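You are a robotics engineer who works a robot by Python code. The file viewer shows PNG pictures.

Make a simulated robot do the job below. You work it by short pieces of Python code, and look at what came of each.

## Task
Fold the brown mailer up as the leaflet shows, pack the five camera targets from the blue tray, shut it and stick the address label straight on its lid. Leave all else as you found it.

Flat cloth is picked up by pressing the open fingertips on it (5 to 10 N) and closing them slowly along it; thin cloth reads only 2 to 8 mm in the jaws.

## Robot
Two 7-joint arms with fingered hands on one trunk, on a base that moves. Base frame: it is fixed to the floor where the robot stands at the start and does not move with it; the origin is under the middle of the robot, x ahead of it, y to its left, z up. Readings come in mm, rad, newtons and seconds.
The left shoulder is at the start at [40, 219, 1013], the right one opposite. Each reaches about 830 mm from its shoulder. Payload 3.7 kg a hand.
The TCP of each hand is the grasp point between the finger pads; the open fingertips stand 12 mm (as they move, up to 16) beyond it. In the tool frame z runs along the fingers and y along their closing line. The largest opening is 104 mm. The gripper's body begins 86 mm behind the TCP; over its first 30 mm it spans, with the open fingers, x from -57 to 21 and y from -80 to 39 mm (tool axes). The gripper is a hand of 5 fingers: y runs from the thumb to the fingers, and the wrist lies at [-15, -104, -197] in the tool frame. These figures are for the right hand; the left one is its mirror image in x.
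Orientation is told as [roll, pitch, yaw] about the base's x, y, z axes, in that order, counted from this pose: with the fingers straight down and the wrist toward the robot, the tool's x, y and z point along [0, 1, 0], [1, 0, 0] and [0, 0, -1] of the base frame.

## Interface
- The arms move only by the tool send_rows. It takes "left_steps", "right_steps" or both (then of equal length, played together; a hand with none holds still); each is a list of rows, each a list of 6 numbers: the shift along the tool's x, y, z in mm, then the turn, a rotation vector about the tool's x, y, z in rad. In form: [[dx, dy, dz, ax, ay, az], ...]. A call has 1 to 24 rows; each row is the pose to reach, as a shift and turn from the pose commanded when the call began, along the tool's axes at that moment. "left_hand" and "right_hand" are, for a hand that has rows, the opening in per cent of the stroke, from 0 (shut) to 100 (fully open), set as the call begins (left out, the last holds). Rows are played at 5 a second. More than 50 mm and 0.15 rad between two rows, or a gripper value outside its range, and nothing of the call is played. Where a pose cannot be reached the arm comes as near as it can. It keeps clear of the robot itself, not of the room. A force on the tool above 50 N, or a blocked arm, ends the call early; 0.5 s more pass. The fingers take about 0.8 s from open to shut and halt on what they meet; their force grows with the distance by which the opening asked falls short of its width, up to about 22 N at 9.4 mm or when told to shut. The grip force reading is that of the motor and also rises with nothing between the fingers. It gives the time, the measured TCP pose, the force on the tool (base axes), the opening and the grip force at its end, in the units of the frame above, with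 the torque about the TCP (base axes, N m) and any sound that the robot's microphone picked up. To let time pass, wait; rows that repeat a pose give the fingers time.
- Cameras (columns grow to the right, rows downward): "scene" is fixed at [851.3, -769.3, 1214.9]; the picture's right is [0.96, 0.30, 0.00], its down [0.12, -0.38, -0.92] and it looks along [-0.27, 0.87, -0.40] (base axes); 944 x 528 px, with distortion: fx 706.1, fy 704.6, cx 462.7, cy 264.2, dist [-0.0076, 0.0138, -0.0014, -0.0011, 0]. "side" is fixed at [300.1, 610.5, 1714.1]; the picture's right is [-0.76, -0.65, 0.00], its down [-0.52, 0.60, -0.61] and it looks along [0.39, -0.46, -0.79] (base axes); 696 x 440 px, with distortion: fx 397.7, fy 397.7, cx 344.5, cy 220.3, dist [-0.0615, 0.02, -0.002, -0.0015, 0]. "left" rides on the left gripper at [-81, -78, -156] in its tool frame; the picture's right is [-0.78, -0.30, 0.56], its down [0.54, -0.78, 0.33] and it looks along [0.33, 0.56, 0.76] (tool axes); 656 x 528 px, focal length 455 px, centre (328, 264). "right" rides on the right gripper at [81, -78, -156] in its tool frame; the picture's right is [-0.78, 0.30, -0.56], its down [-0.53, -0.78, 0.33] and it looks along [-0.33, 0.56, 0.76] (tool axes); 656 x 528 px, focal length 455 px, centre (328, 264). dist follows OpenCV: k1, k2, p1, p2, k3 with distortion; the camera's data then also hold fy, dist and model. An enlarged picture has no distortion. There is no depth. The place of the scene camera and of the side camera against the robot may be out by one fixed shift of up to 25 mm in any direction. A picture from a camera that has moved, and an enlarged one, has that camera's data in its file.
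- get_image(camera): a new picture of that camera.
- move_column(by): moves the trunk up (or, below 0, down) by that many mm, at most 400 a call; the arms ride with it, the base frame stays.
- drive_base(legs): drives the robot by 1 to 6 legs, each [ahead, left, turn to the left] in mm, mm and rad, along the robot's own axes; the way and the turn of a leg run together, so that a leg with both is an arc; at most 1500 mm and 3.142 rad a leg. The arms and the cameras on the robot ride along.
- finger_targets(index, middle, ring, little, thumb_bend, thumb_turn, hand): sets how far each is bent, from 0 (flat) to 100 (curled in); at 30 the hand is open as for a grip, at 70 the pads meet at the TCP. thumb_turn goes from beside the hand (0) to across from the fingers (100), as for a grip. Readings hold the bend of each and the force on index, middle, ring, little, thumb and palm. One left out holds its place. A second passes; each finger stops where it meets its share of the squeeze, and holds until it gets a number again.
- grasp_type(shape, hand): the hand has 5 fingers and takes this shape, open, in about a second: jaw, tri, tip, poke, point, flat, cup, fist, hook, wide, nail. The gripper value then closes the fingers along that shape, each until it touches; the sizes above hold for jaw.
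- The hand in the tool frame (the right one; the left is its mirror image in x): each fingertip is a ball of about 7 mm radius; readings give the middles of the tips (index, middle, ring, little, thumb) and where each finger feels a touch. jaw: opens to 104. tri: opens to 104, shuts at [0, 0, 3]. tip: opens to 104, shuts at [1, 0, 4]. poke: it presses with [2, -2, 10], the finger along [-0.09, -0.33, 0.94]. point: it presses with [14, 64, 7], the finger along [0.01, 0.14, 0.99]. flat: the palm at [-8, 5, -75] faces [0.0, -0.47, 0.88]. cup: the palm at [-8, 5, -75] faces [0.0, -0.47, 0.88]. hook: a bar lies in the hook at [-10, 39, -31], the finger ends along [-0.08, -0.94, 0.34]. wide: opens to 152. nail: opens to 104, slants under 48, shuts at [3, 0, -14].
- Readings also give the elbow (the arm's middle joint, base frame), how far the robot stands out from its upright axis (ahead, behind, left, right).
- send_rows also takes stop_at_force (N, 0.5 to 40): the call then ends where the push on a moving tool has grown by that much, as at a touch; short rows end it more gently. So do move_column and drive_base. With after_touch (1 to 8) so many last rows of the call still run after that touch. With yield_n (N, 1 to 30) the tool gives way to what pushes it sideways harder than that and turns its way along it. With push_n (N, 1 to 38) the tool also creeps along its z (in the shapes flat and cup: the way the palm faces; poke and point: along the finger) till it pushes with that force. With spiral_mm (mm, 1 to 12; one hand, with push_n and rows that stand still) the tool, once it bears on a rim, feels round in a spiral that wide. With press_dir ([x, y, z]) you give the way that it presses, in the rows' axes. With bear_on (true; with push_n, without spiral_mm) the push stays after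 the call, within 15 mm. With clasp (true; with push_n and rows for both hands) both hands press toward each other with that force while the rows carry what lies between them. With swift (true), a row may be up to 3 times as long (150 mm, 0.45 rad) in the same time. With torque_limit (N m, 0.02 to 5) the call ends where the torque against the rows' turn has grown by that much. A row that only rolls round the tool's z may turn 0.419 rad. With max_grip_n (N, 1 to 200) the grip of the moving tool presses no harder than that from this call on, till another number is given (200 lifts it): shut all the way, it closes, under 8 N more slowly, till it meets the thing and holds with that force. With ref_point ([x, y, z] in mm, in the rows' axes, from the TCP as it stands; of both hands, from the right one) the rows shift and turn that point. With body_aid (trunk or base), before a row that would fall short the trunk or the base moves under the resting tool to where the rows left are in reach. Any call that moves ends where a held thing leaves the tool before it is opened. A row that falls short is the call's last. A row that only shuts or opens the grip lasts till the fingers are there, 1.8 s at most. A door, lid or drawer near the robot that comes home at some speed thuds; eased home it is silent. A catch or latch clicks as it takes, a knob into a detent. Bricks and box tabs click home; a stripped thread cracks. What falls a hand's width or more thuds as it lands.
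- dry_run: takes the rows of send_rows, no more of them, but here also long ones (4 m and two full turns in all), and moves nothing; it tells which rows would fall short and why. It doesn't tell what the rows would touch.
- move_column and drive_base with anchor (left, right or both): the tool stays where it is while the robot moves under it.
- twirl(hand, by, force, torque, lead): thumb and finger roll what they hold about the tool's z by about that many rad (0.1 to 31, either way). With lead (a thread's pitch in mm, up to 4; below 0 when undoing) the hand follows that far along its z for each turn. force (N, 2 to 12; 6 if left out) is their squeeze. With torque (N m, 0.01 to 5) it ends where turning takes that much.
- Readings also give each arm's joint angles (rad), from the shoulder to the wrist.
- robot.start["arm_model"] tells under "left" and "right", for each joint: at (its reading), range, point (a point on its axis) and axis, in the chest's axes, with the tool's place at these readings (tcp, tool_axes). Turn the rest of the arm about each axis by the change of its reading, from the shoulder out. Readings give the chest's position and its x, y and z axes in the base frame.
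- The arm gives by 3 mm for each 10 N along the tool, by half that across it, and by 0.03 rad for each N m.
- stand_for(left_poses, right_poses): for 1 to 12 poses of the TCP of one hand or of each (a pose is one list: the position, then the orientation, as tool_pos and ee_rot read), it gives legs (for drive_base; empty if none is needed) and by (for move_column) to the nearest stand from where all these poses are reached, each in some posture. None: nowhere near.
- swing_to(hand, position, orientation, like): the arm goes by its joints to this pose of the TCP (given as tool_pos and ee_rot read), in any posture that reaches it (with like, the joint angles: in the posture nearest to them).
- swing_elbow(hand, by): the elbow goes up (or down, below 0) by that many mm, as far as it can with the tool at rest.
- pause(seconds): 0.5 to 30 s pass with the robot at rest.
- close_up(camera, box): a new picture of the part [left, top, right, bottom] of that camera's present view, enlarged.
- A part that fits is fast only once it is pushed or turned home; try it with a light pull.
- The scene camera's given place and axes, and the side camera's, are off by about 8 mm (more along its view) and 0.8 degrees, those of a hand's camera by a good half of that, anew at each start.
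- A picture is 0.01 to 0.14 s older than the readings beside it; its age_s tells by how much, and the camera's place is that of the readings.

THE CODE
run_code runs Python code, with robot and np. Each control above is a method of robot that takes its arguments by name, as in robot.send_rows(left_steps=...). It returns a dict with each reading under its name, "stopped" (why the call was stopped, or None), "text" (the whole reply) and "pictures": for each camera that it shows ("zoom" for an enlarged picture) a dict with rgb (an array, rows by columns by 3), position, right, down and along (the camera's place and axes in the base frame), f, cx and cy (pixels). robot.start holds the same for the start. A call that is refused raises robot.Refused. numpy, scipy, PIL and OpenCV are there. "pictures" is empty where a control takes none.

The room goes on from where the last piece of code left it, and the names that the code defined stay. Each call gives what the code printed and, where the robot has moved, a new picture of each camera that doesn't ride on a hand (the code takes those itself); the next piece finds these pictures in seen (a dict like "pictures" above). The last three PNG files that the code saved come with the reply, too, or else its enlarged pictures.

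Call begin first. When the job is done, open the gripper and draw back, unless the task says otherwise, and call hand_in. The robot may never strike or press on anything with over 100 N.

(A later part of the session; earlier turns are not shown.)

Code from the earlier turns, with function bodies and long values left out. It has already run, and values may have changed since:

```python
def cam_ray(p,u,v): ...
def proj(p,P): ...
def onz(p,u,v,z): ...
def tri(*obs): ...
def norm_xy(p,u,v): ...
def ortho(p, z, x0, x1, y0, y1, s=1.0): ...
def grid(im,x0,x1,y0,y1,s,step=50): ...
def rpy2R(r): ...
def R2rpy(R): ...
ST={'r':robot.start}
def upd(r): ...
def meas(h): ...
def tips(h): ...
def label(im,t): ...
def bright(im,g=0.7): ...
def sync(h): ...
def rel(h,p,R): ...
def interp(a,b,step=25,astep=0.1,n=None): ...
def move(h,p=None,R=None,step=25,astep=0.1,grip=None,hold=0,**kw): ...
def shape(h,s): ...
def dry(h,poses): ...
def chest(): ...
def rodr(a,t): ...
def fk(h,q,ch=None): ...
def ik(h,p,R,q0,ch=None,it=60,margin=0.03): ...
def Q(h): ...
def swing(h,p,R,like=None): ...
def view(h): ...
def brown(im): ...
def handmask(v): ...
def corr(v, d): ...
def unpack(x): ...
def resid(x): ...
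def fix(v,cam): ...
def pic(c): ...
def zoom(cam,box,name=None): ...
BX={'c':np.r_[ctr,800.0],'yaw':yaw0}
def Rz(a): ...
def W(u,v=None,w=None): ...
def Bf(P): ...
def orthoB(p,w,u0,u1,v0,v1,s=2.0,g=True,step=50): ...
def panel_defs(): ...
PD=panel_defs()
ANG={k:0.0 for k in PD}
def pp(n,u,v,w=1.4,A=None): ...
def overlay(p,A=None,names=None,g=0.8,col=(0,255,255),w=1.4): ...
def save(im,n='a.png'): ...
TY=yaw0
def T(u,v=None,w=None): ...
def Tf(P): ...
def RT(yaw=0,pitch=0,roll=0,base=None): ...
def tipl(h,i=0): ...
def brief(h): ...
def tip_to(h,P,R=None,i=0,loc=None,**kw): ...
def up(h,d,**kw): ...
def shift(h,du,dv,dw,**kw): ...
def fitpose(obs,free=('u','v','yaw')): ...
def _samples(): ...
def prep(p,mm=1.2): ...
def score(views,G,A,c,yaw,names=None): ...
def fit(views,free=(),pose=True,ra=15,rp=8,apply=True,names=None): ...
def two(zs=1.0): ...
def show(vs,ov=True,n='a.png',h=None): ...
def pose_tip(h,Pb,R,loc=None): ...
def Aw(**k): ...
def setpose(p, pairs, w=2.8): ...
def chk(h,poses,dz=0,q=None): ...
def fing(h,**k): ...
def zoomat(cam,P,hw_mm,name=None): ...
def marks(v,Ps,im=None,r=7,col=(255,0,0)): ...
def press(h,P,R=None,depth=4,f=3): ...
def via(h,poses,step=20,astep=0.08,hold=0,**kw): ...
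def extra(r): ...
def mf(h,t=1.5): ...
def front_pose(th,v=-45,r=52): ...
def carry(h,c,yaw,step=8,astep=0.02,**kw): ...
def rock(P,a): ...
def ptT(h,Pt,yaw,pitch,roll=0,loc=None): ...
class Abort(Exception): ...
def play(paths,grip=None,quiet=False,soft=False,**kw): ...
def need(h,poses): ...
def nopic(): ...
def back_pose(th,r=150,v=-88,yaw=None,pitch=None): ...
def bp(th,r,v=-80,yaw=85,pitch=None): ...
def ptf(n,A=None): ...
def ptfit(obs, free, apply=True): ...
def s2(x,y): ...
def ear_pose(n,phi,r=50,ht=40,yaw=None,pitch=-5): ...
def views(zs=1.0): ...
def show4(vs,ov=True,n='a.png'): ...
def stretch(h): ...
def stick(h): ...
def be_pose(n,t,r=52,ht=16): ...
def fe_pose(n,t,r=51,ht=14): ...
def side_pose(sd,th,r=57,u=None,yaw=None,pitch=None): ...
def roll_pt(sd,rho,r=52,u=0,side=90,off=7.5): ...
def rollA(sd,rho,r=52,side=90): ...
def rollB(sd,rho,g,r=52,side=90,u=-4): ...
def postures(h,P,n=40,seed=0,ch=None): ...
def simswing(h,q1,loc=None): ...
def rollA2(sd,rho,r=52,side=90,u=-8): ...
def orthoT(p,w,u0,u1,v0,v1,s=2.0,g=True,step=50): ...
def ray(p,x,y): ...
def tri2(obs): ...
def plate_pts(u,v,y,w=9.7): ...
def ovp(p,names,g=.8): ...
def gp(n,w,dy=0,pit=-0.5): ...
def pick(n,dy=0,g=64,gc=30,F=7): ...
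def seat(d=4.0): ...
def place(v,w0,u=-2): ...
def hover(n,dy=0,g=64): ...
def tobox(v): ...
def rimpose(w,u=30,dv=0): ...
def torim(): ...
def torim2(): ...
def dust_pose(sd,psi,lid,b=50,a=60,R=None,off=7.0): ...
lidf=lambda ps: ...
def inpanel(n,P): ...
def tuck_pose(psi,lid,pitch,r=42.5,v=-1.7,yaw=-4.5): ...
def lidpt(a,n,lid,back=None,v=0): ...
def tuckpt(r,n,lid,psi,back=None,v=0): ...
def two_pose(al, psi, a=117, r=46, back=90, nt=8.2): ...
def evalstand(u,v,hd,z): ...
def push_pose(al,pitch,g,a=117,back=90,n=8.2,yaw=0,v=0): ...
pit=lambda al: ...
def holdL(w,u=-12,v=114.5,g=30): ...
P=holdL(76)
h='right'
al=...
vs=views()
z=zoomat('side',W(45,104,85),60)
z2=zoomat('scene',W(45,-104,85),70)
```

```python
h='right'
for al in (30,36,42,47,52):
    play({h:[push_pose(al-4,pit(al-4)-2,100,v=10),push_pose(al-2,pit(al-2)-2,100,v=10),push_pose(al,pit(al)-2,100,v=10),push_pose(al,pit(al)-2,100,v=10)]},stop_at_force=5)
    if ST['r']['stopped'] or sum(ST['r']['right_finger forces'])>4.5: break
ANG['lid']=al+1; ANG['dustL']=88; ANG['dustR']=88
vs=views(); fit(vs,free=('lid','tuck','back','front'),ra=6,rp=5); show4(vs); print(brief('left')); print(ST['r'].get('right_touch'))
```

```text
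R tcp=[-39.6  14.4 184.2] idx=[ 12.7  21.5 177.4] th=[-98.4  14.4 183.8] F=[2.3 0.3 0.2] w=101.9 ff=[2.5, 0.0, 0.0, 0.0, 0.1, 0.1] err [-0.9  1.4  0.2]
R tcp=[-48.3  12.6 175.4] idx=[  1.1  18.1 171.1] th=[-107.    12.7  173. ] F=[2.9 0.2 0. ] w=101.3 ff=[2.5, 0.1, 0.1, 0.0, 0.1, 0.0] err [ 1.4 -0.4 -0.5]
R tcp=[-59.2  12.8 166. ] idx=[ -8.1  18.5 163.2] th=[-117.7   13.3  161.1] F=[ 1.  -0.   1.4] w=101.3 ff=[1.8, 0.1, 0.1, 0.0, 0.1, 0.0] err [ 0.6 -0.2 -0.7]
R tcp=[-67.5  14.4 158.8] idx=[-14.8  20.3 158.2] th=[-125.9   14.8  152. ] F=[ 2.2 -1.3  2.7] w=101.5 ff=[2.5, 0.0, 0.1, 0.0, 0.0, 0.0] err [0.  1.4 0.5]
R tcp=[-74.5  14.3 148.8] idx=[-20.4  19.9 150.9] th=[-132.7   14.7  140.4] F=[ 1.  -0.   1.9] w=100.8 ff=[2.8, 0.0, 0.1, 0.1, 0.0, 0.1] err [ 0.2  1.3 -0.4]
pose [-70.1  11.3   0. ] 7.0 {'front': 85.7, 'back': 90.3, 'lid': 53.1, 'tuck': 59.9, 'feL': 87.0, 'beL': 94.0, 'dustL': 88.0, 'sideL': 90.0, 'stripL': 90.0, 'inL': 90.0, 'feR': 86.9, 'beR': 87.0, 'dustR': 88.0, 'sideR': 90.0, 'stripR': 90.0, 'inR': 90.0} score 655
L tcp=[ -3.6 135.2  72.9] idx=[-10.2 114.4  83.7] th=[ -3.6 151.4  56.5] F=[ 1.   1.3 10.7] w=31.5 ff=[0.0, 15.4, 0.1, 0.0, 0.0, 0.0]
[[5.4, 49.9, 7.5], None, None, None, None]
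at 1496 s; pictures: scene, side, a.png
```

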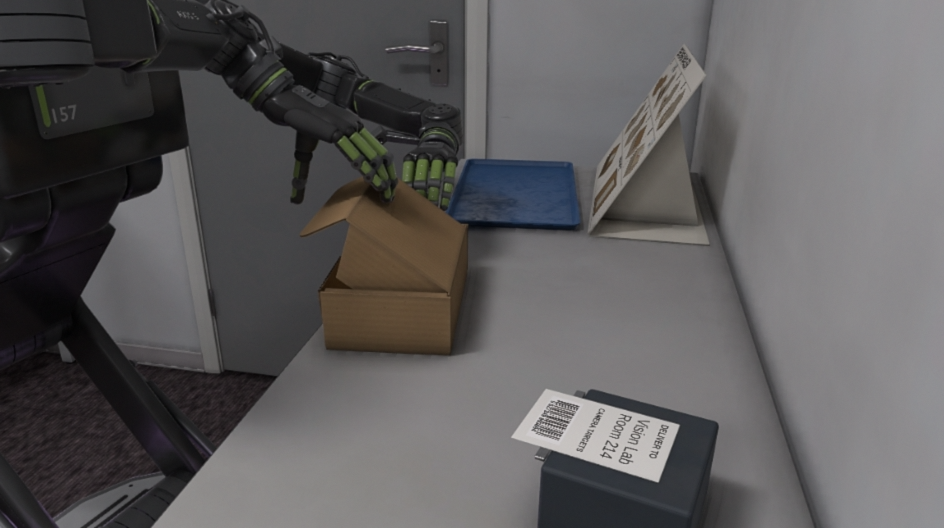

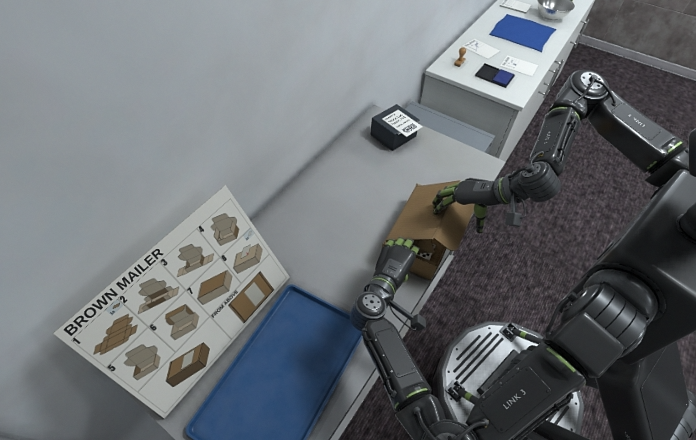

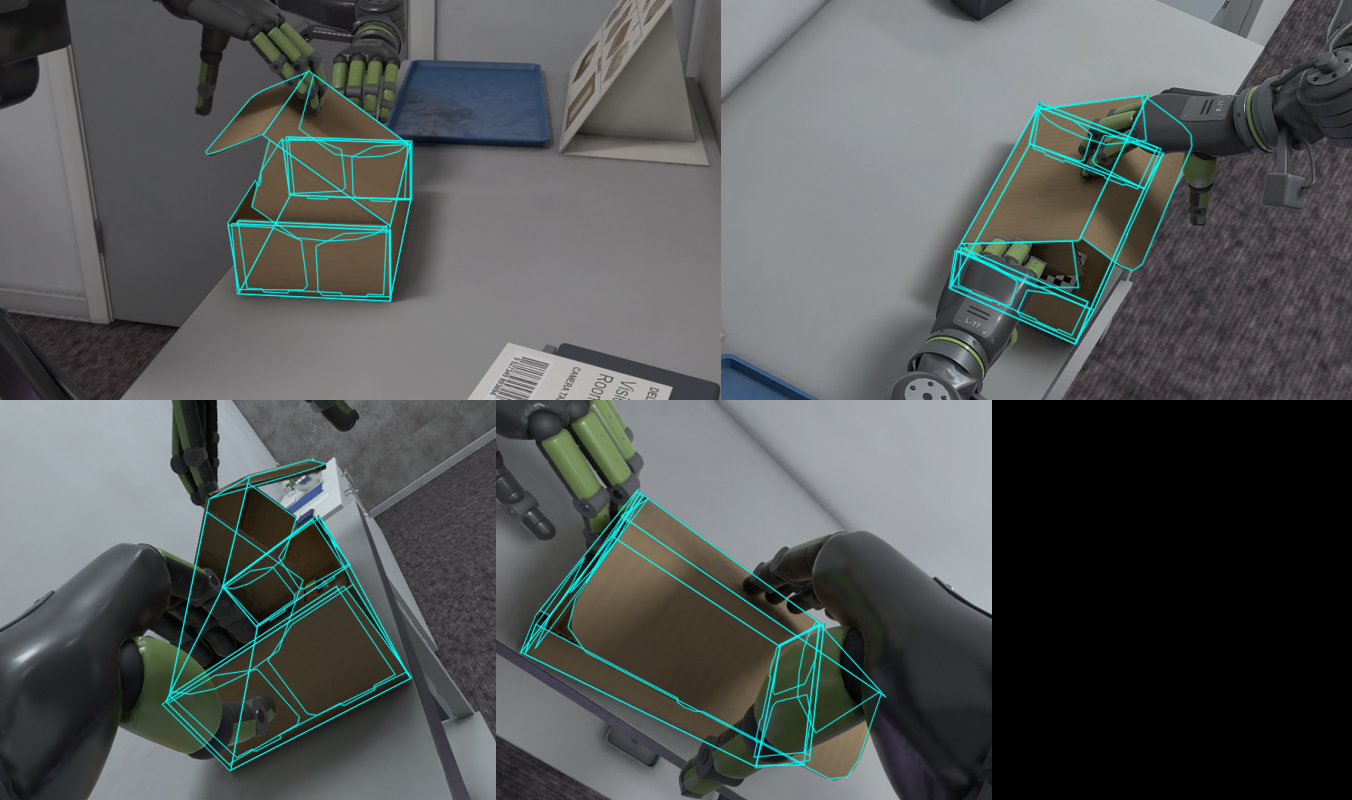

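```python
h='right'
P,g,pt=two_pose(54,62); print(g,pt)
for s in (0.2,0.4,0.6,0.8,1.0):
    gg=100+(g+4-100)*s; pi=-6.3+(pt-0.9+6.3)*s
    move(h,*push_pose(53.5,pi,gg,v=10-13*s),grip=gg,step=3,hold=1,quiet=True)
print(brief(h))
for al,ps in ((54,63),(54,68),(54.5,73)):
    P,g,pt=two_pose(al,ps); move(h,*P,grip=g,step=3,astep=0.03,hold=2,stop_at_force=8)
ANG['lid']=54; ANG['tuck']=70
vs=views(); fit(vs,free=('lid','tuck','back'),ra=6,rp=4); show4(vs); print(brief('left')); print(ST['r'].get('right_touch'))
print([inpanel('lid',t).round(1) for t in tips(h)[[0,1]]], inpanel('tuck',tips(h)[4]).round(1))
```

```text
52.06197093699679 -5.215648791810857
R tcp=[-54.5   0.7 150.2] idx=[ -9.1   6.7 148.8] th=[-96.7   2.1 141.6] F=[0.9 0.1 0.6] w=87.9 ff=[0.7, 0.0, 0.1, 0.0, 0.9, 0.0]
R tcp=[-52.6   0.3 148.3] idx=[ -7.6   4.7 146.6] th=[-94.3   0.2 139.3] F=[-0.7  0.2  1.1] w=86.8 ff=[0.4, 0.0, 0.1, 0.1, 0.8, 0.1] err [-0.5  0.3 -0.4]
STOPPED stopped in row 4 (right hand): the held thing left the tool; the comma
R tcp=[-52.4  -0.4 146.8] idx=[ -6.6   5.9 149.4] th=[-91.1   1.2 136. ] F=[-1.6  0.2  1. ] w=78.1 ff=[0.1, 0.1, 0.1, 0.0, 1.3, 0.0] err [0. 0. 0.]
R tcp=[-49.9  -0.7 144.4] idx=[-16.2   4.8 148.6] th=[-79.2  -0.4 134.1] F=[-1.5 -0.9  1.3] w=51.2 ff=[0.7, 1.0, 0.5, 0.1, 2.3, 0.0] err [ 1.8 -0.7  0.5]
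pose [-69.6  10.4   0. ] 6.8 {'front': 85.7, 'back': 90.3, 'lid': 52.7, 'tuck': 76.9, 'feL': 87.0, 'beL': 94.0, 'dustL': 88.0, 'sideL': 90.0, 'stripL': 90.0, 'inL': 90.0, 'feR': 86.9, 'beR': 87.0, 'dustR': 88.0, 'sideR': 90.0, 'stripR': 90.0, 'inR': 90.0} score 602
L tcp=[ -5.8 135.8  72.1] idx=[-12.2 115.   83. ] th=[ -5.9 151.9  55.6] F=[-0.3  1.7 -0.7] w=31.1 ff=[0.0, 2.9, 0.0, 0.0, 0.0, 0.0]
[[6.3, 30.0, 8.1], [-10.6, 29.3, 7.6], [-27.5, 27.1, 4.2], None, [-1.0, -27.9, 9.4]]
[array([258.8,   5.8,  -5.8]), array([258.6, -10.6,  -6.7])] [328.2   0.2  -5.9]
at 1506 s; pictures: scene, side, a.png
```

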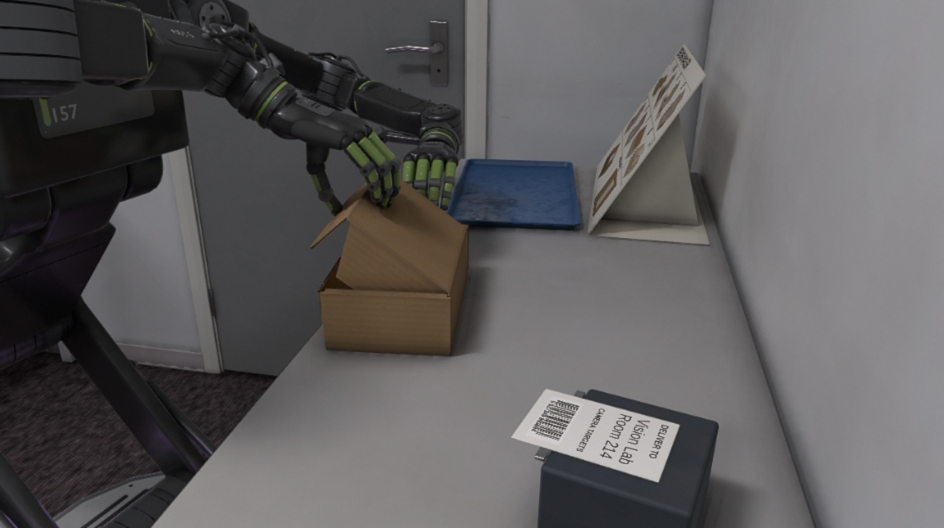

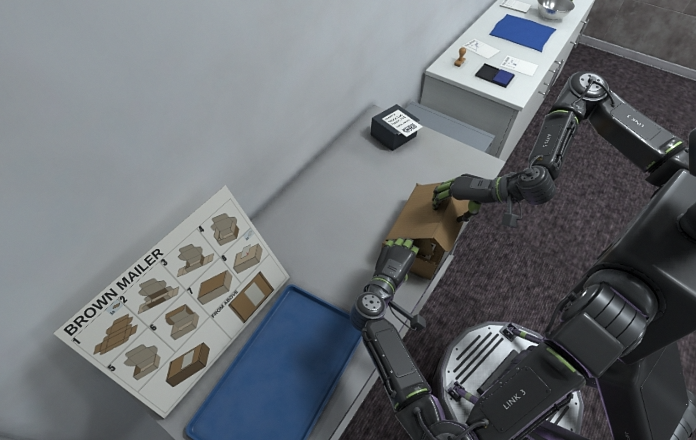

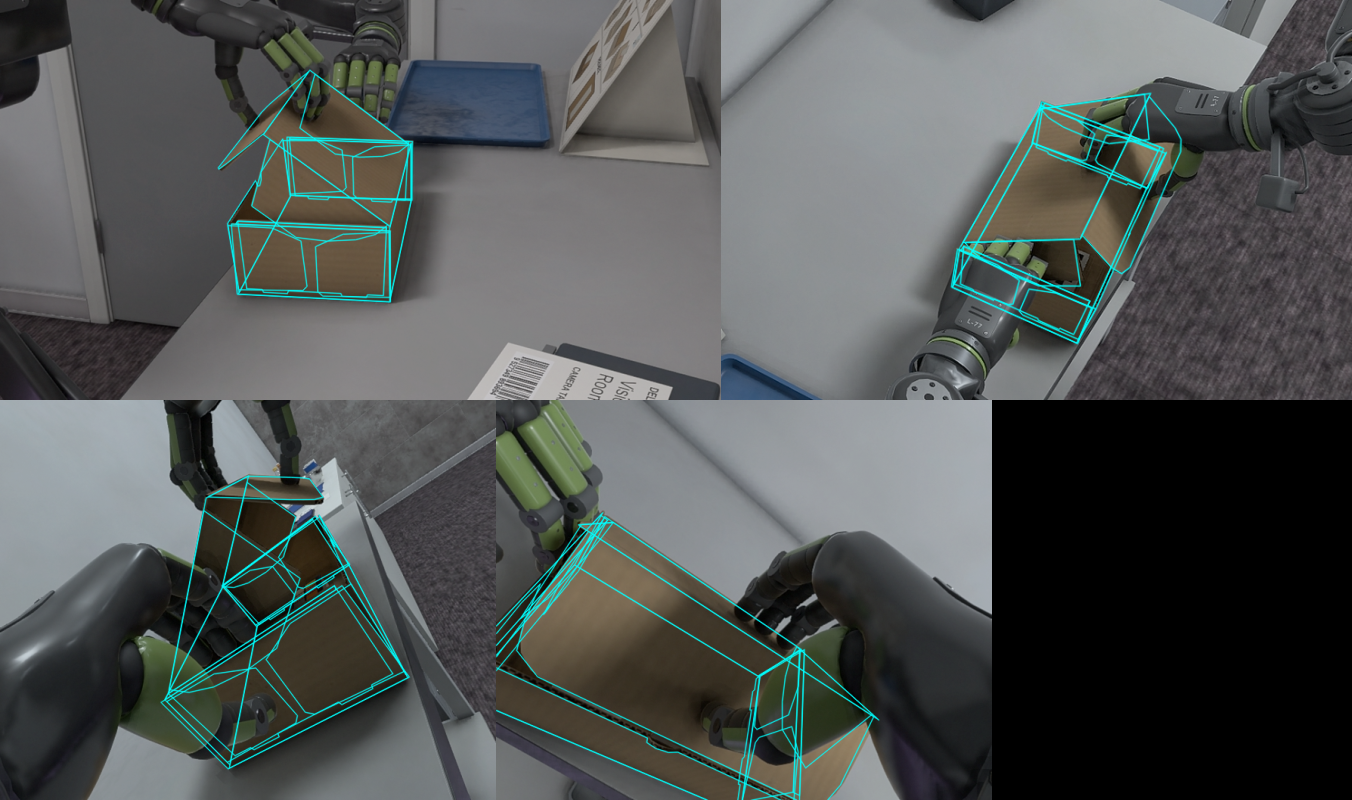

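```python
h='left'; sync(h)
shift(h,0,22,8,step=4,quiet=True)
RA_=RT(-86,0)
via(h,[(W(20,210,130),RT(-88,-20)),(W(110,150,140),RA_),(W(112,18,125),RA_)],quiet=True,grip={h:100})
vs=views(); fit(vs[:2]+[vs[3]],free=('lid','tuck','back'),ra=4,rp=8)
move(h,W(104,18,50),RA_,step=10,stop_at_force=3,hold=1); print(Bf(tips(h)).round(1)); print(brief('right'))
vs=views(); fit(vs,free=('lid','tuck','back'),ra=4,rp=4); show4(vs)
```

```text
STOPPED stopped in row 11 (right hand): the held thing left the tool; the comm
Traceback (most recent call last):
  File "code181", line 4, in <module>
    via(h,[(W(20,210,130),RT(-88,-20)),(W(110,150,140),RA_),(W(112,18,125),RA_)],quiet=True,grip={h:100})
    ~~~^^^^^^^^^^^^^^^^^^^^^^^^^^^^^^^^^^^^^^^^^^^^^^^^^^^^^^^^^^^^^^^^^^^^^^^^^^^^^^^^^^^^^^^^^^^^^^^^^^
  File "code32", line 7, in via
    return play({h:path+[path[-1]]*hold},**kw)
  File "code48", line 25, in play
    if 'stop_at_force' not in kw and not soft: raise Abort('stopped')
                                               ^^^^^^^^^^^^^^^^^^^^^^
Abort: stopped
at 1510 s; pictures: scene, side
```

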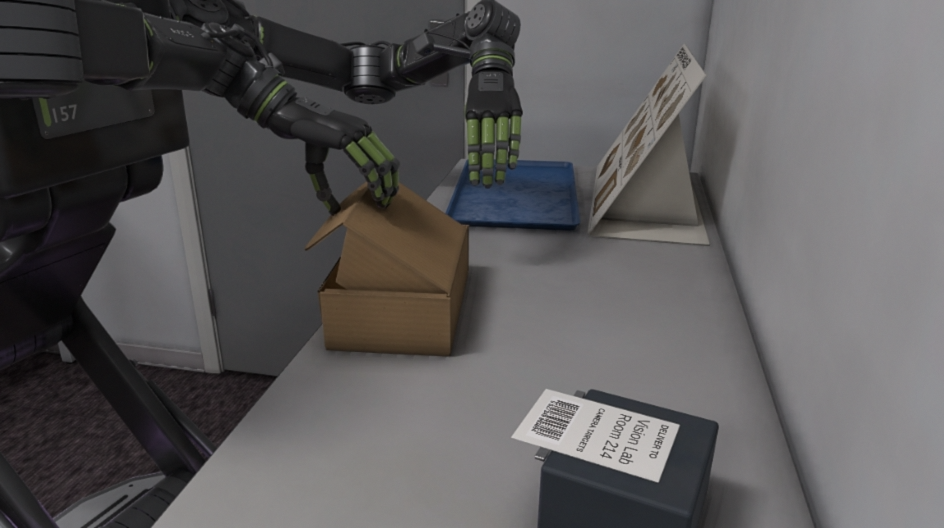

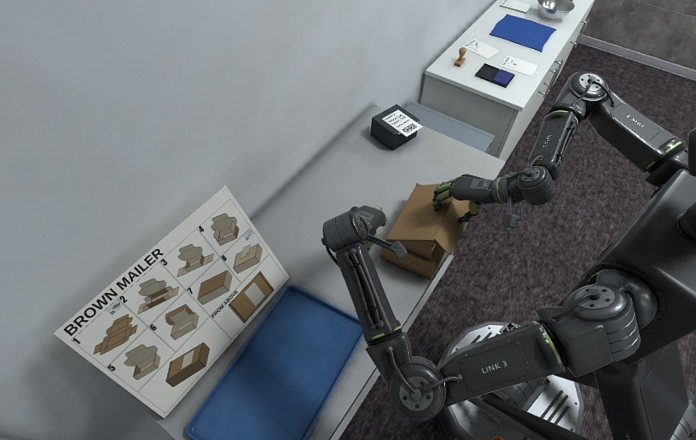

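```python
print(brief('right'), ST['r'].get('right_touch')); sync('right')
vs=views(); fit(vs,free=('lid','tuck','back'),ra=5,rp=4)
h='left'; sync(h)
via(h,[(W(110,150,140),RA_),(W(112,18,125),RA_)],quiet=True,grip={h:100},soft=True)
if ST['r']['stopped']: raise Abort('again')
move(h,W(104,18,50),RA_,step=10,stop_at_force=3,hold=1); print(Bf(tips(h)).round(1)); print(brief('right'))
vs=views(); fit(vs,free=('lid','tuck','back'),ra=4,rp=4); show4(vs)
```

```text
R tcp=[-51.5   1.5 145.8] idx=[-18.6   7.7 150.6] th=[-84.2   2.4 134.3] F=[-0.8  0.3  1.6] w=51.5 ff=[0.0, 0.0, 0.0, 0.0, 1.0, 0.0] [None, None, None, None, [0.0, -30.7, 8.6]]
pose [-69.1   9.6   0. ] 6.6 {'front': 85.7, 'back': 90.4, 'lid': 54.7, 'tuck': 70.7, 'feL': 87.0, 'beL': 94.0, 'dustL': 88.0, 'sideL': 90.0, 'stripL': 90.0, 'inL': 90.0, 'feR': 86.9, 'beR': 87.0, 'dustR': 88.0, 'sideR': 90.0, 'stripR': 90.0, 'inR': 90.0} score 504
L tcp=[105.   18.6  49.6] idx=[103.9 -41.3  46.3] th=[99.8 78.4 47.5] F=[-0.1  0.3  0.3] w=101.4 ff=[0.0, 0.0, 0.0, 0.1, 0.0, 0.0] err [ 1.   0.6 -0.4]
[[103.9 -41.3  46.3]
 [119.7 -39.6  45.9]
 [135.8 -39.2  49.2]
 [152.1 -35.2  68.5]
 [ 99.8  78.4  47.5]]
R tcp=[-51.6   0.5 145.9] idx=[-18.7   6.8 150.7] th=[-84.3   1.3 134.5] F=[-1.3  0.5  1.1] w=51.1 ff=[0.0, 0.0, 0.0, 0.0, 1.7, 0.1]
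pose [-68.8   9.5   0. ] 6.7 {'front': 85.7, 'back': 90.4, 'lid': 55.1, 'tuck': 70.8, 'feL': 87.0, 'beL': 94.0, 'dustL': 88.0, 'sideL': 90.0, 'stripL': 90.0, 'inL': 90.0, 'feR': 86.9, 'beR': 87.0, 'dustR': 88.0, 'sideR': 90.0, 'stripR': 90.0, 'inR': 90.0} score 403
at 1516 s; pictures: scene, side, a.png
```

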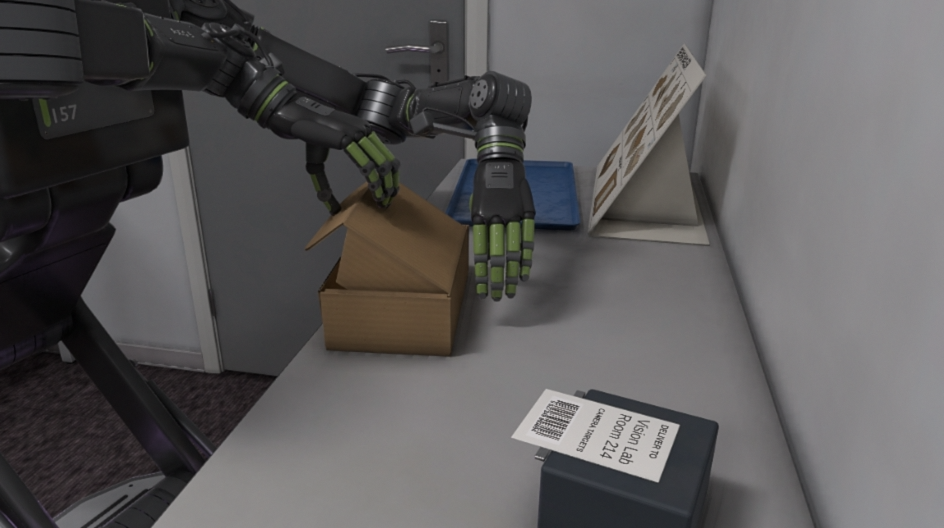

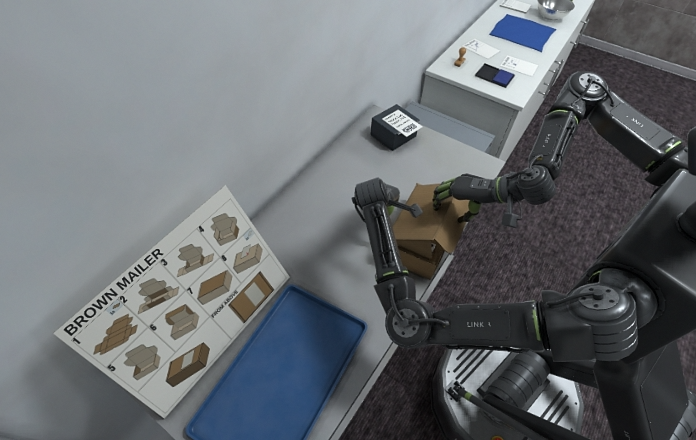

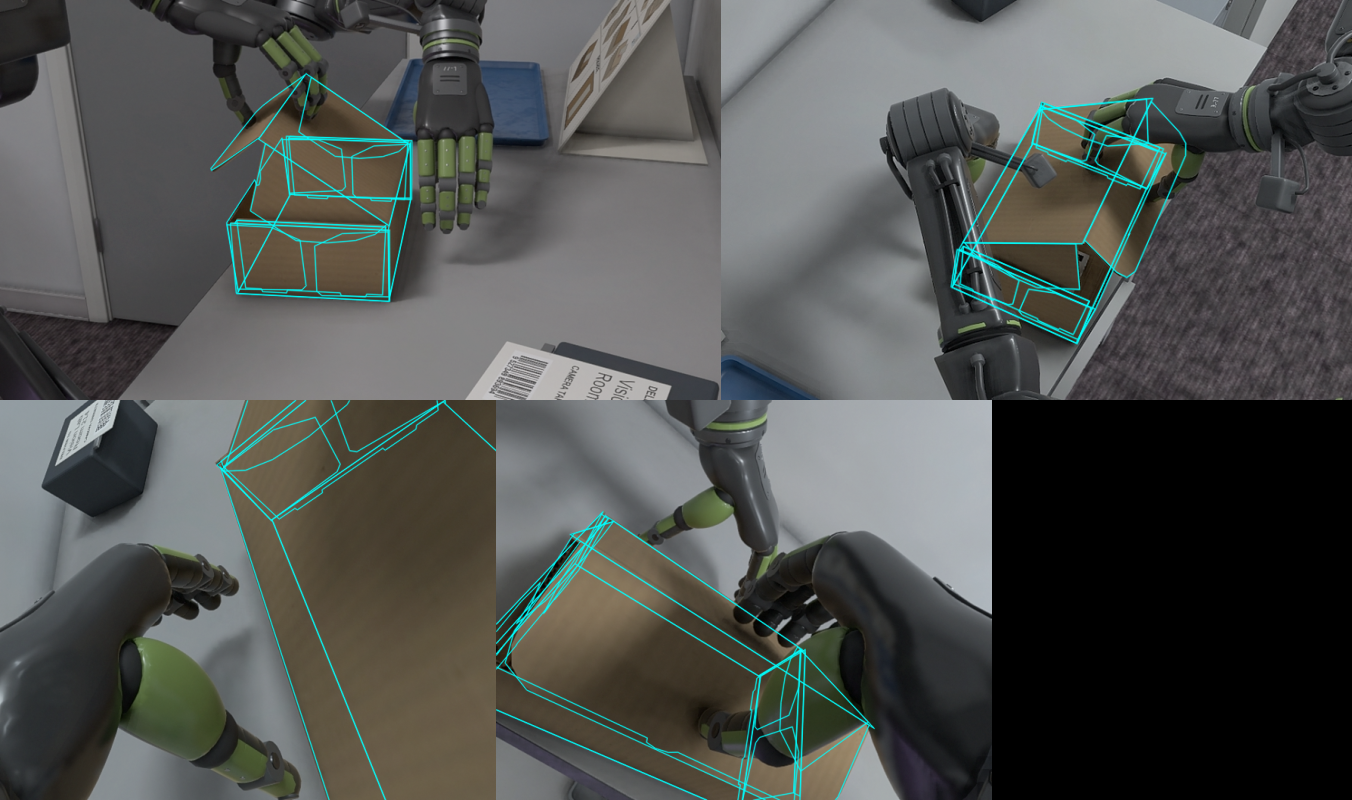

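```python
import inspect
vs=views(); show4(vs); show(vs[:2],ov=False,n='b.png')
print(brief('left')); print(brief('right'))
print(Bf(tips('left')).round(1)); print(Bf(tips('right')).round(1))
```

```text
L tcp=[104.7  18.5  49.6] idx=[103.5 -41.5  46.3] th=[99.7 78.3 47.5] F=[-0.1  0.3  0.3] w=101.4 ff=[0.0, 0.0, 0.0, 0.1, 0.0, 0.0]
R tcp=[-51.9   0.7 145.9] idx=[-19.    6.9 150.7] th=[-84.6   1.6 134.5] F=[-1.3  0.5  1.1] w=51.1 ff=[0.0, 0.0, 0.0, 0.0, 1.7, 0.1]
[[103.5 -41.5  46.3]
 [119.4 -39.8  45.9]
 [135.5 -39.4  49.2]
 [151.8 -35.5  68.5]
 [ 99.7  78.3  47.5]]
[[-19.    6.9 150.7]
 [-18.4 -10.2 149.9]
 [-19.8 -26.3 153. ]
 [-20.3 -41.  165.5]
 [-84.6   1.6 134.5]]
at 1516 s; pictures: a.png, b.png
```

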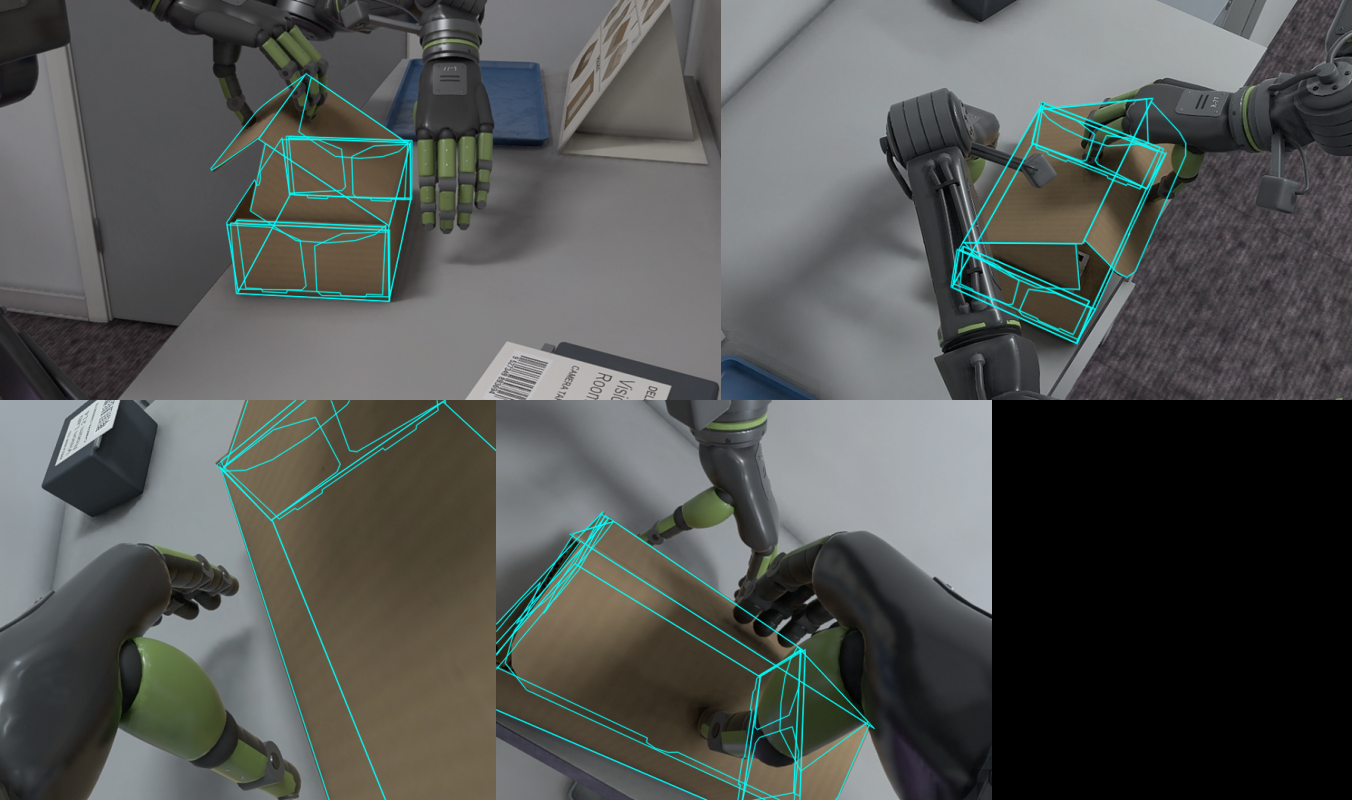

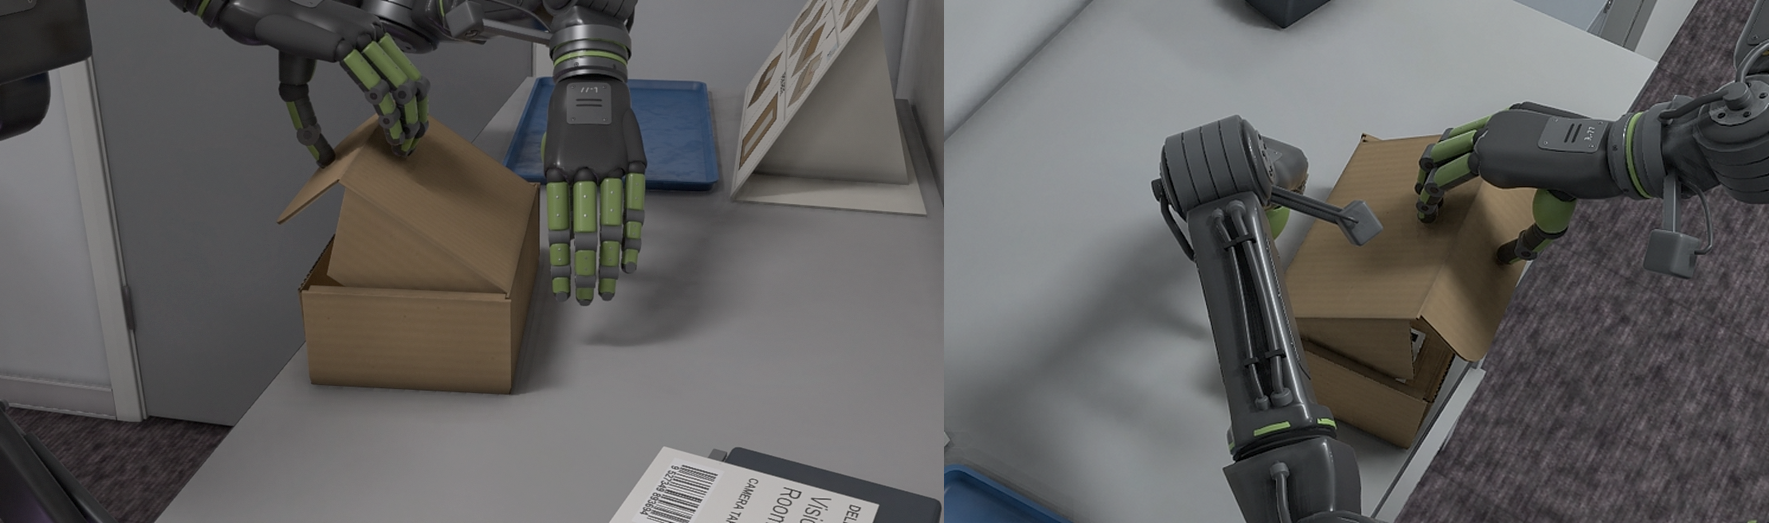

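```python
sync('left'); sync('right')
Rs=RT(-88,0)
move('left',W(90,14,50),Rs,step=6,astep=0.03)
move('left',W(83.5,14,50),Rs,step=2,hold=2,soft=True)
print(Bf(tips('left')).round(1)); print(brief('right'))
vs=views(); fit(vs,free=('lid','tuck'),ra=6,rp=4); show4(vs)
```

```text
L tcp=[90.3 11.5 48.2] idx=[ 86.9 -48.4  45. ] th=[87.5 71.4 46.1] F=[-0.6  0.1  1.1] w=101.4 ff=[0.0, 0.0, 0.0, 0.0, 0.0, 0.0] err [ 0.3 -2.5 -1.8]
L tcp=[83.8 12.2 48.9] idx=[ 80.4 -47.7  45.8] th=[80.9 72.1 46.7] F=[ 0.8  0.3 -0.8] w=101.4 ff=[0.6, 0.0, 0.1, 0.1, 0.1, 0.0] err [ 0.3 -1.8 -1.1]
[[ 80.4 -47.7  45.8]
 [ 96.2 -46.5  45.3]
 [112.4 -46.8  48.6]
 [128.9 -43.4  67.8]
 [ 80.9  72.1  46.7]]
R tcp=[-51.9   0.7 146. ] idx=[-19.    6.9 150.8] th=[-84.4   0.8 134.7] F=[-1.4 -0.7  1.4] w=51.4 ff=[0.0, 0.0, 0.1, 0.0, 1.7, 0.1]
pose [-68.9   9.5   0. ] 6.8 {'front': 85.7, 'back': 90.4, 'lid': 55.1, 'tuck': 71.0, 'feL': 87.0, 'beL': 94.0, 'dustL': 88.0, 'sideL': 90.0, 'stripL': 90.0, 'inL': 90.0, 'feR': 86.9, 'beR': 87.0, 'dustR': 88.0, 'sideR': 90.0, 'stripR': 90.0, 'inR': 90.0} score 364
at 1518 s; pictures: scene, side, a.png
```

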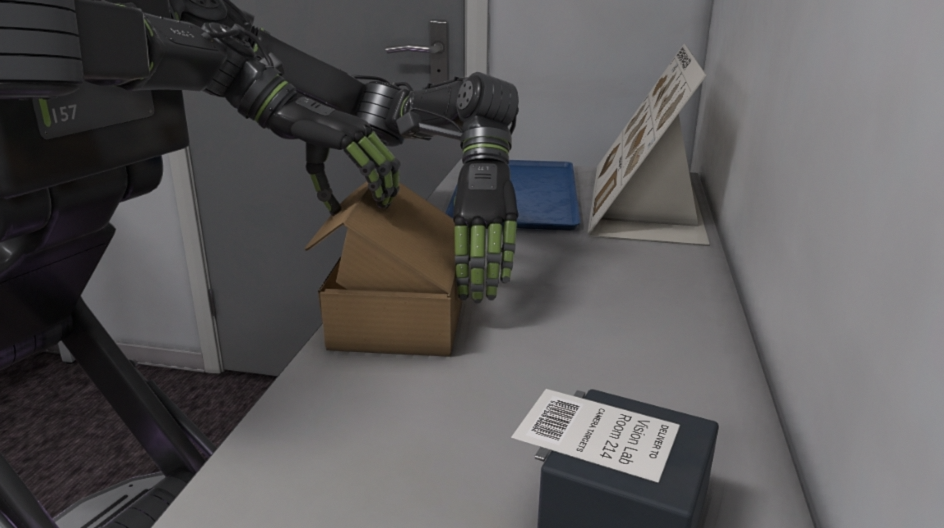

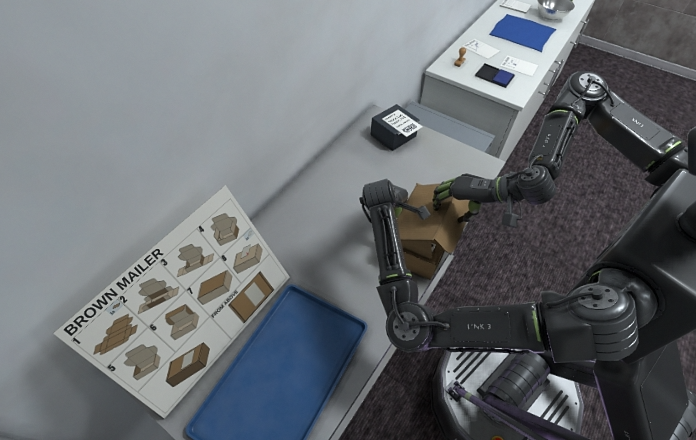

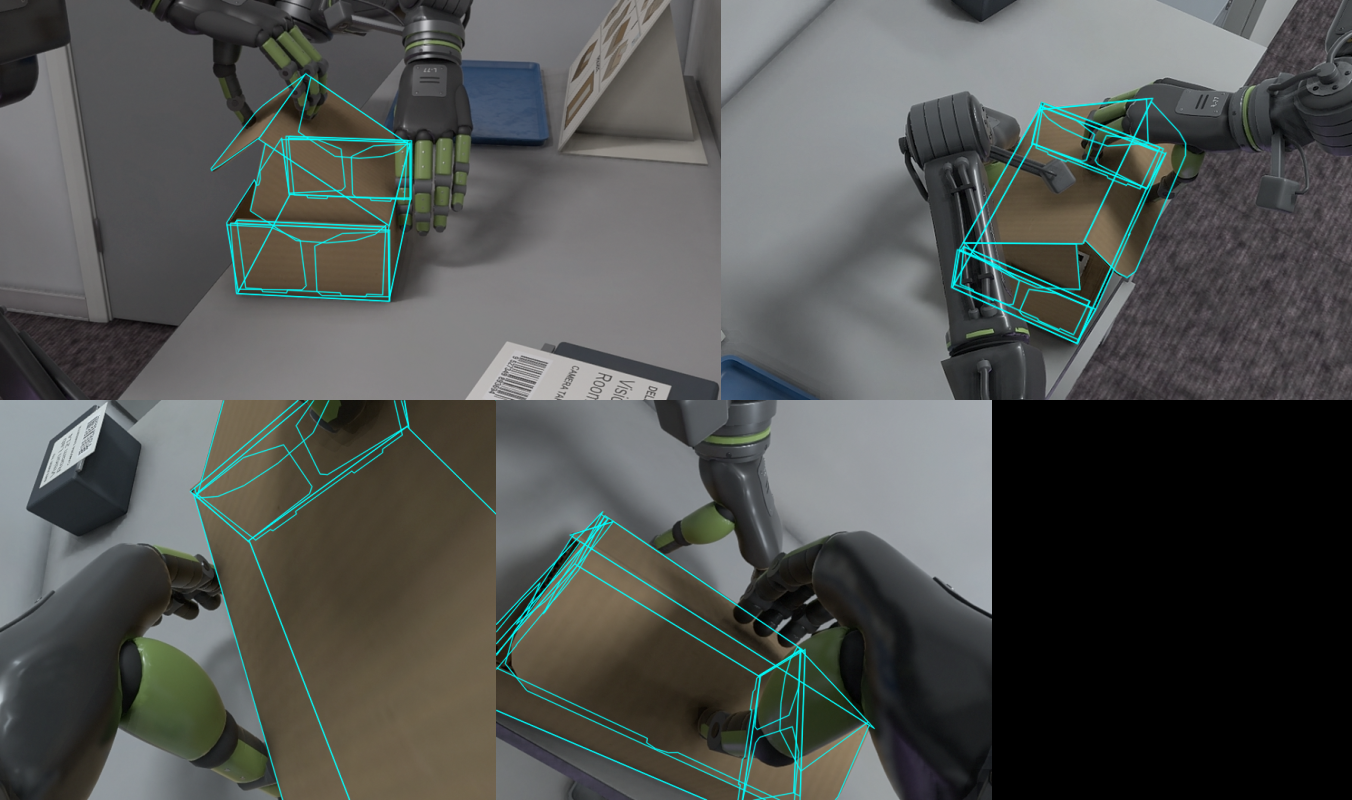

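```python
print(inpanel('tuck',tips('right')[4]), inpanel('lid',tips('right')[0]))
print(PD['tuck'][3]); print(PD['front'][3])
for al,psi in [(55,71),(55,80),(55,90),(55,100),(58,102),(60,102),(62,102),(64,102),(68,100),(72,98),(80,93)]:
    (p,R),g,pt=two_pose(al,psi,a=110,r=44)
    print(al,psi,Bf(p).round(1),round(g,1),round(pt,1),'tip out',tuckpt(66,1.4,al,psi,90).round(1),'thumb',tuckpt(44,8.2,al,psi,90).round(1))
print(pp('front',PD['front'][3][1][0],0,1.4),pp('front',PD['front'][3][2][0],0,1.4))
```

```text
[325.86    0.956  -8.339] [261.315   6.914 -11.548]
[(283, -99.5), (283, 99.5), (330, 99.5), (343, 95), (349, 82), (349, -82), (343, -95), (330, -99.5)]
[(-71.5, -112.5), (-71.5, 112.5), (-143.5, 112.5), (-143.5, 11), (-136, 8), (-133, 0), (-136, -8), (-143.5, -11), (-143.5, -112.5)]
55 71 [-48.5   0.  142.1] 53.6 -7.4 tip out [-97.    0.  115.8] thumb [-83.2   0.  134.2]
55 80 [-47.1   0.  139.1] 51.3 -12.9 tip out [-90.4   0.  107.7] thumb [-79.7   0.  128.1]
55 90 [-45.   0. 136.] 48.4 -19.2 tip out [-81.8   0.  100.2] thumb [-74.7   0.  122.1]
55 100 [-42.4  -0.  133.4] 44.9 -25.5 tip out [-71.9   0.   94.2] thumb [-68.8   0.  117. ]
58 102 [-44.8  -0.  126.9] 44.2 -29.8 tip out [-70.7   0.   85.8] thumb [-69.6   0.  108.8]
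60 102 [-46.6  -0.  122.8] 44.2 -31.8 tip out [-71.    0.   80.8] thumb [-70.7   0.  103.8]
62 102 [-48.3   0.  118.6] 44.2 -33.8 tip out [-71.2   0.   75.8] thumb [-71.7   0.   98.9]
64 102 [-49.8   0.  114.4] 44.2 -35.8 tip out [-71.2   0.   70.9] thumb [-72.5   0.   93.8]
68 100 [-53.   -0.  106.2] 44.9 -38.5 tip out [-72.9   0.   61.4] thumb [-75.    0.   84.3]
72 98 [-55.6   0.   97.8] 45.7 -41.2 tip out [-74.    0.   51.8] thumb [-76.9   0.   74.6]
80 93 [-59.5  -0.   80.5] 47.4 -46.1 tip out [-75.3   0.   32.3] thumb [-79.4   0.   55. ]
[-71.5   0.    1.4] [-76.868   0.     73.2  ]
at 1518 s; pictures: none, as the robot has not moved
```

```python
def two_g(al,psi,g,r=43,nf=9.0,back=90):
    # thumb on tuck, fingers at nf above lid, fixed opening g -> solve a
    from scipy.optimize import brentq
    Th=tuckpt(r,8.2,al,psi,back); Lw=g*1.04+14.1
    a=brentq(lambda a:np.linalg.norm(lidpt(a,nf,al,back)-Th)-Lw,60,139)
    F=lidpt(a,nf,al,back); d=F-Th; pit_=-np.degrees(np.arctan2(d[2],d[0])); R=RT(0,pit_-0.9)
    return (W((F+Th)/2)-R@[0,-0.5,3.4],R),a,pit_
gnow=(np.linalg.norm(tips('right')[0]-tips('right')[4])-14.1)/1.04; print(gnow)
for psi in (71,80,90,102): 
    P,a,pt=two_g(55,psi,51); print(psi,Bf(P[0]).round(1),round(a,1),round(pt,1))
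ps=[two_g(55,psi,51,r=r)[0] for psi,r in ((75,43),(80,42.5),(84,42),(88,41.5))]
via('right',ps,step=2,astep=0.03,hold=2,soft=True)
print(brief('left'))
ANG['tuck']=87
vs=views(); fit(vs,free=('lid','tuck'),ra=9,rp=4); show4(vs)
```

```text
51.49896540708539
71 [-49.4  -0.  143.7] 113.3 -9.4
80 [-46.6   0.  139.8] 110.1 -13.0
90 [-42.3   0.  135.4] 105.2 -15.8
102 [-35.5  -0.  130.1] 97.1 -16.8
R tcp=[-42.4   0.4 136.2] idx=[ -9.4   6.5 140.9] th=[-74.9   0.7 125. ] F=[-2.6  1.1  1.2] w=51.1 ff=[0.0, 0.1, 0.1, 0.0, 3.4, 0.0] err [-0.4  0.4 -0.2]
L tcp=[84.3 12.2 48.8] idx=[ 80.2 -38.9  44.8] th=[81.5 72.2 46.6] F=[ 2.   0.9 -0.6] w=100.8 ff=[1.7, 0.0, 0.1, 0.1, 0.4, 0.0]
pose [-68.8   9.    0. ] 6.9 {'front': 85.7, 'back': 90.4, 'lid': 55.5, 'tuck': 86.4, 'feL': 87.0, 'beL': 94.0, 'dustL': 88.0, 'sideL': 90.0, 'stripL': 90.0, 'inL': 90.0, 'feR': 86.9, 'beR': 87.0, 'dustR': 88.0, 'sideR': 90.0, 'stripR': 90.0, 'inR': 90.0} score 394
at 1521 s; pictures: scene, side, a.png
```

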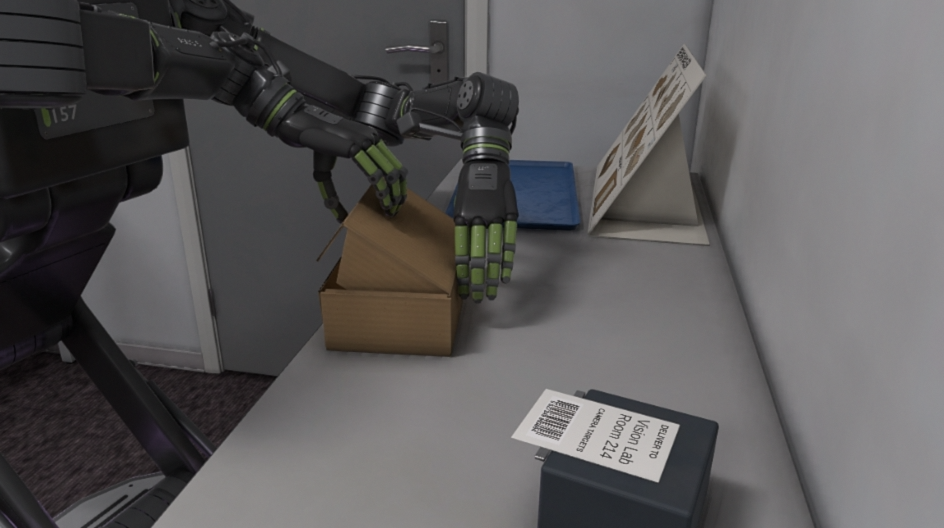

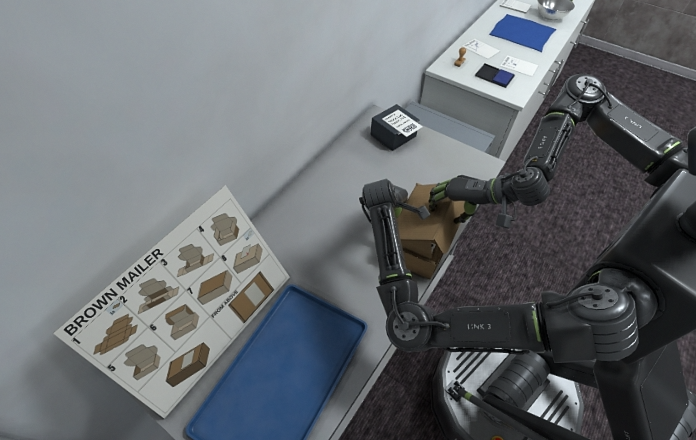

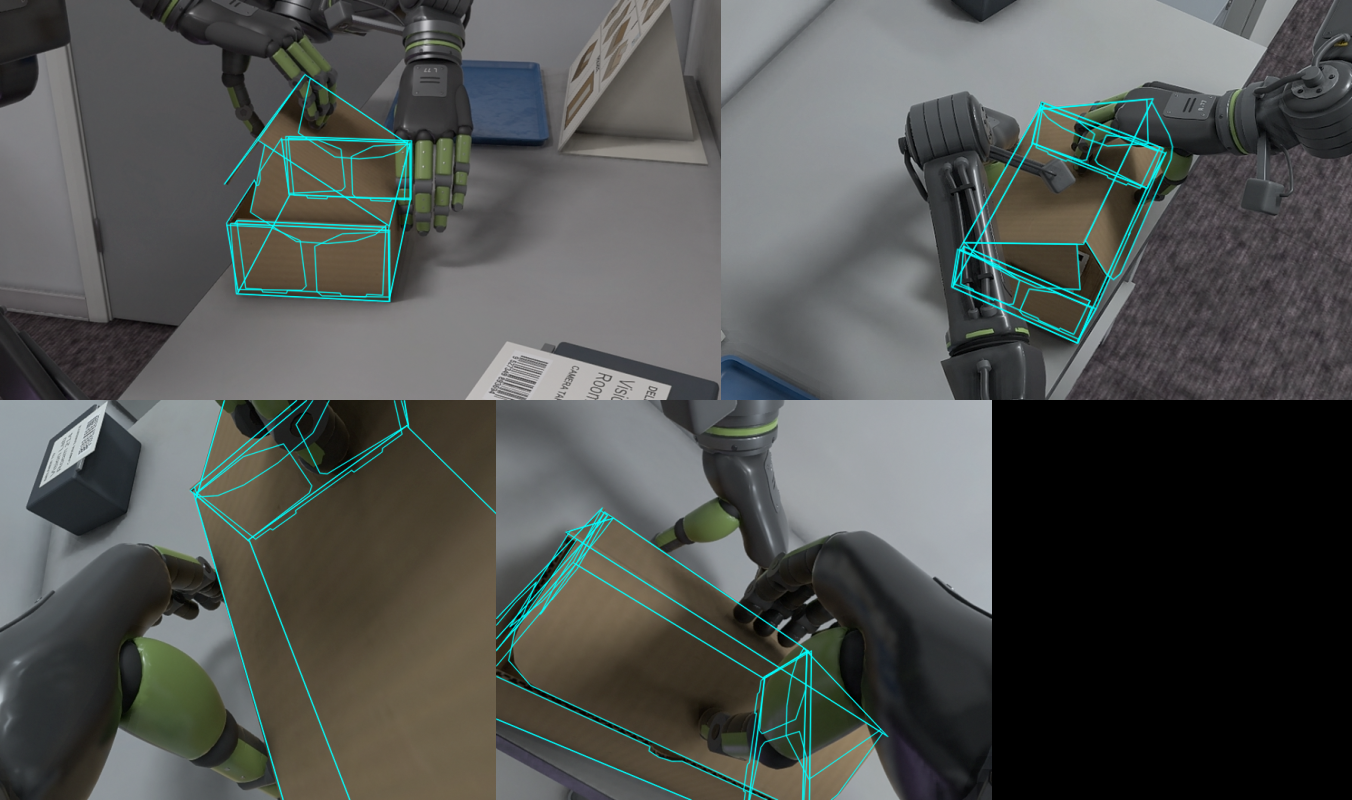

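```python
ps=[two_g(al,psi,51,r=r,nf=9.5)[0] for al,psi,r in ((55.5,92,41.5),(56,97,41.5),(57,102,41.5))]
via('right',ps,step=2,astep=0.03,hold=2,soft=True)
print(brief('left'))
ANG['tuck']=100; ANG['lid']=57
vs=views(); fit(vs,free=('lid','tuck','back','front'),ra=6,rp=3); show4(vs); show(vs[:1]+vs[3:],ov=False,n='b.png')
print('tip',tuckpt(66,1.4,ANG['lid'],ANG['tuck'],ANG['back']).round(1))
```

```text
R tcp=[-36.    0.2 125.8] idx=[ -3.5   6.3 132.9] th=[-67.7   0.3 112.2] F=[-2.4 -0.4  1.8] w=51.5 ff=[0.0, 0.1, 0.0, 0.0, 3.8, 0.0] err [ 0.6  0.2 -1.2]
L tcp=[84.3 12.7 48.8] idx=[ 79.3 -43.7  45.4] th=[83.2 71.6 47.5] F=[3.2 1.  1. ] w=96.2 ff=[1.7, 0.1, 0.1, 0.0, 0.8, 0.1]
pose [-68.3   9.    0. ] 6.6 {'front': 87.7, 'back': 90.3, 'lid': 58.3, 'tuck': 100.3, 'feL': 87.0, 'beL': 94.0, 'dustL': 88.0, 'sideL': 90.0, 'stripL': 90.0, 'inL': 90.0, 'feR': 86.9, 'beR': 87.0, 'dustR': 88.0, 'sideR': 90.0, 'stripR': 90.0, 'inR': 90.0} score 402
tip [-72.9   0.   85. ]
at 1525 s; pictures: scene, side, a.png, b.png
```

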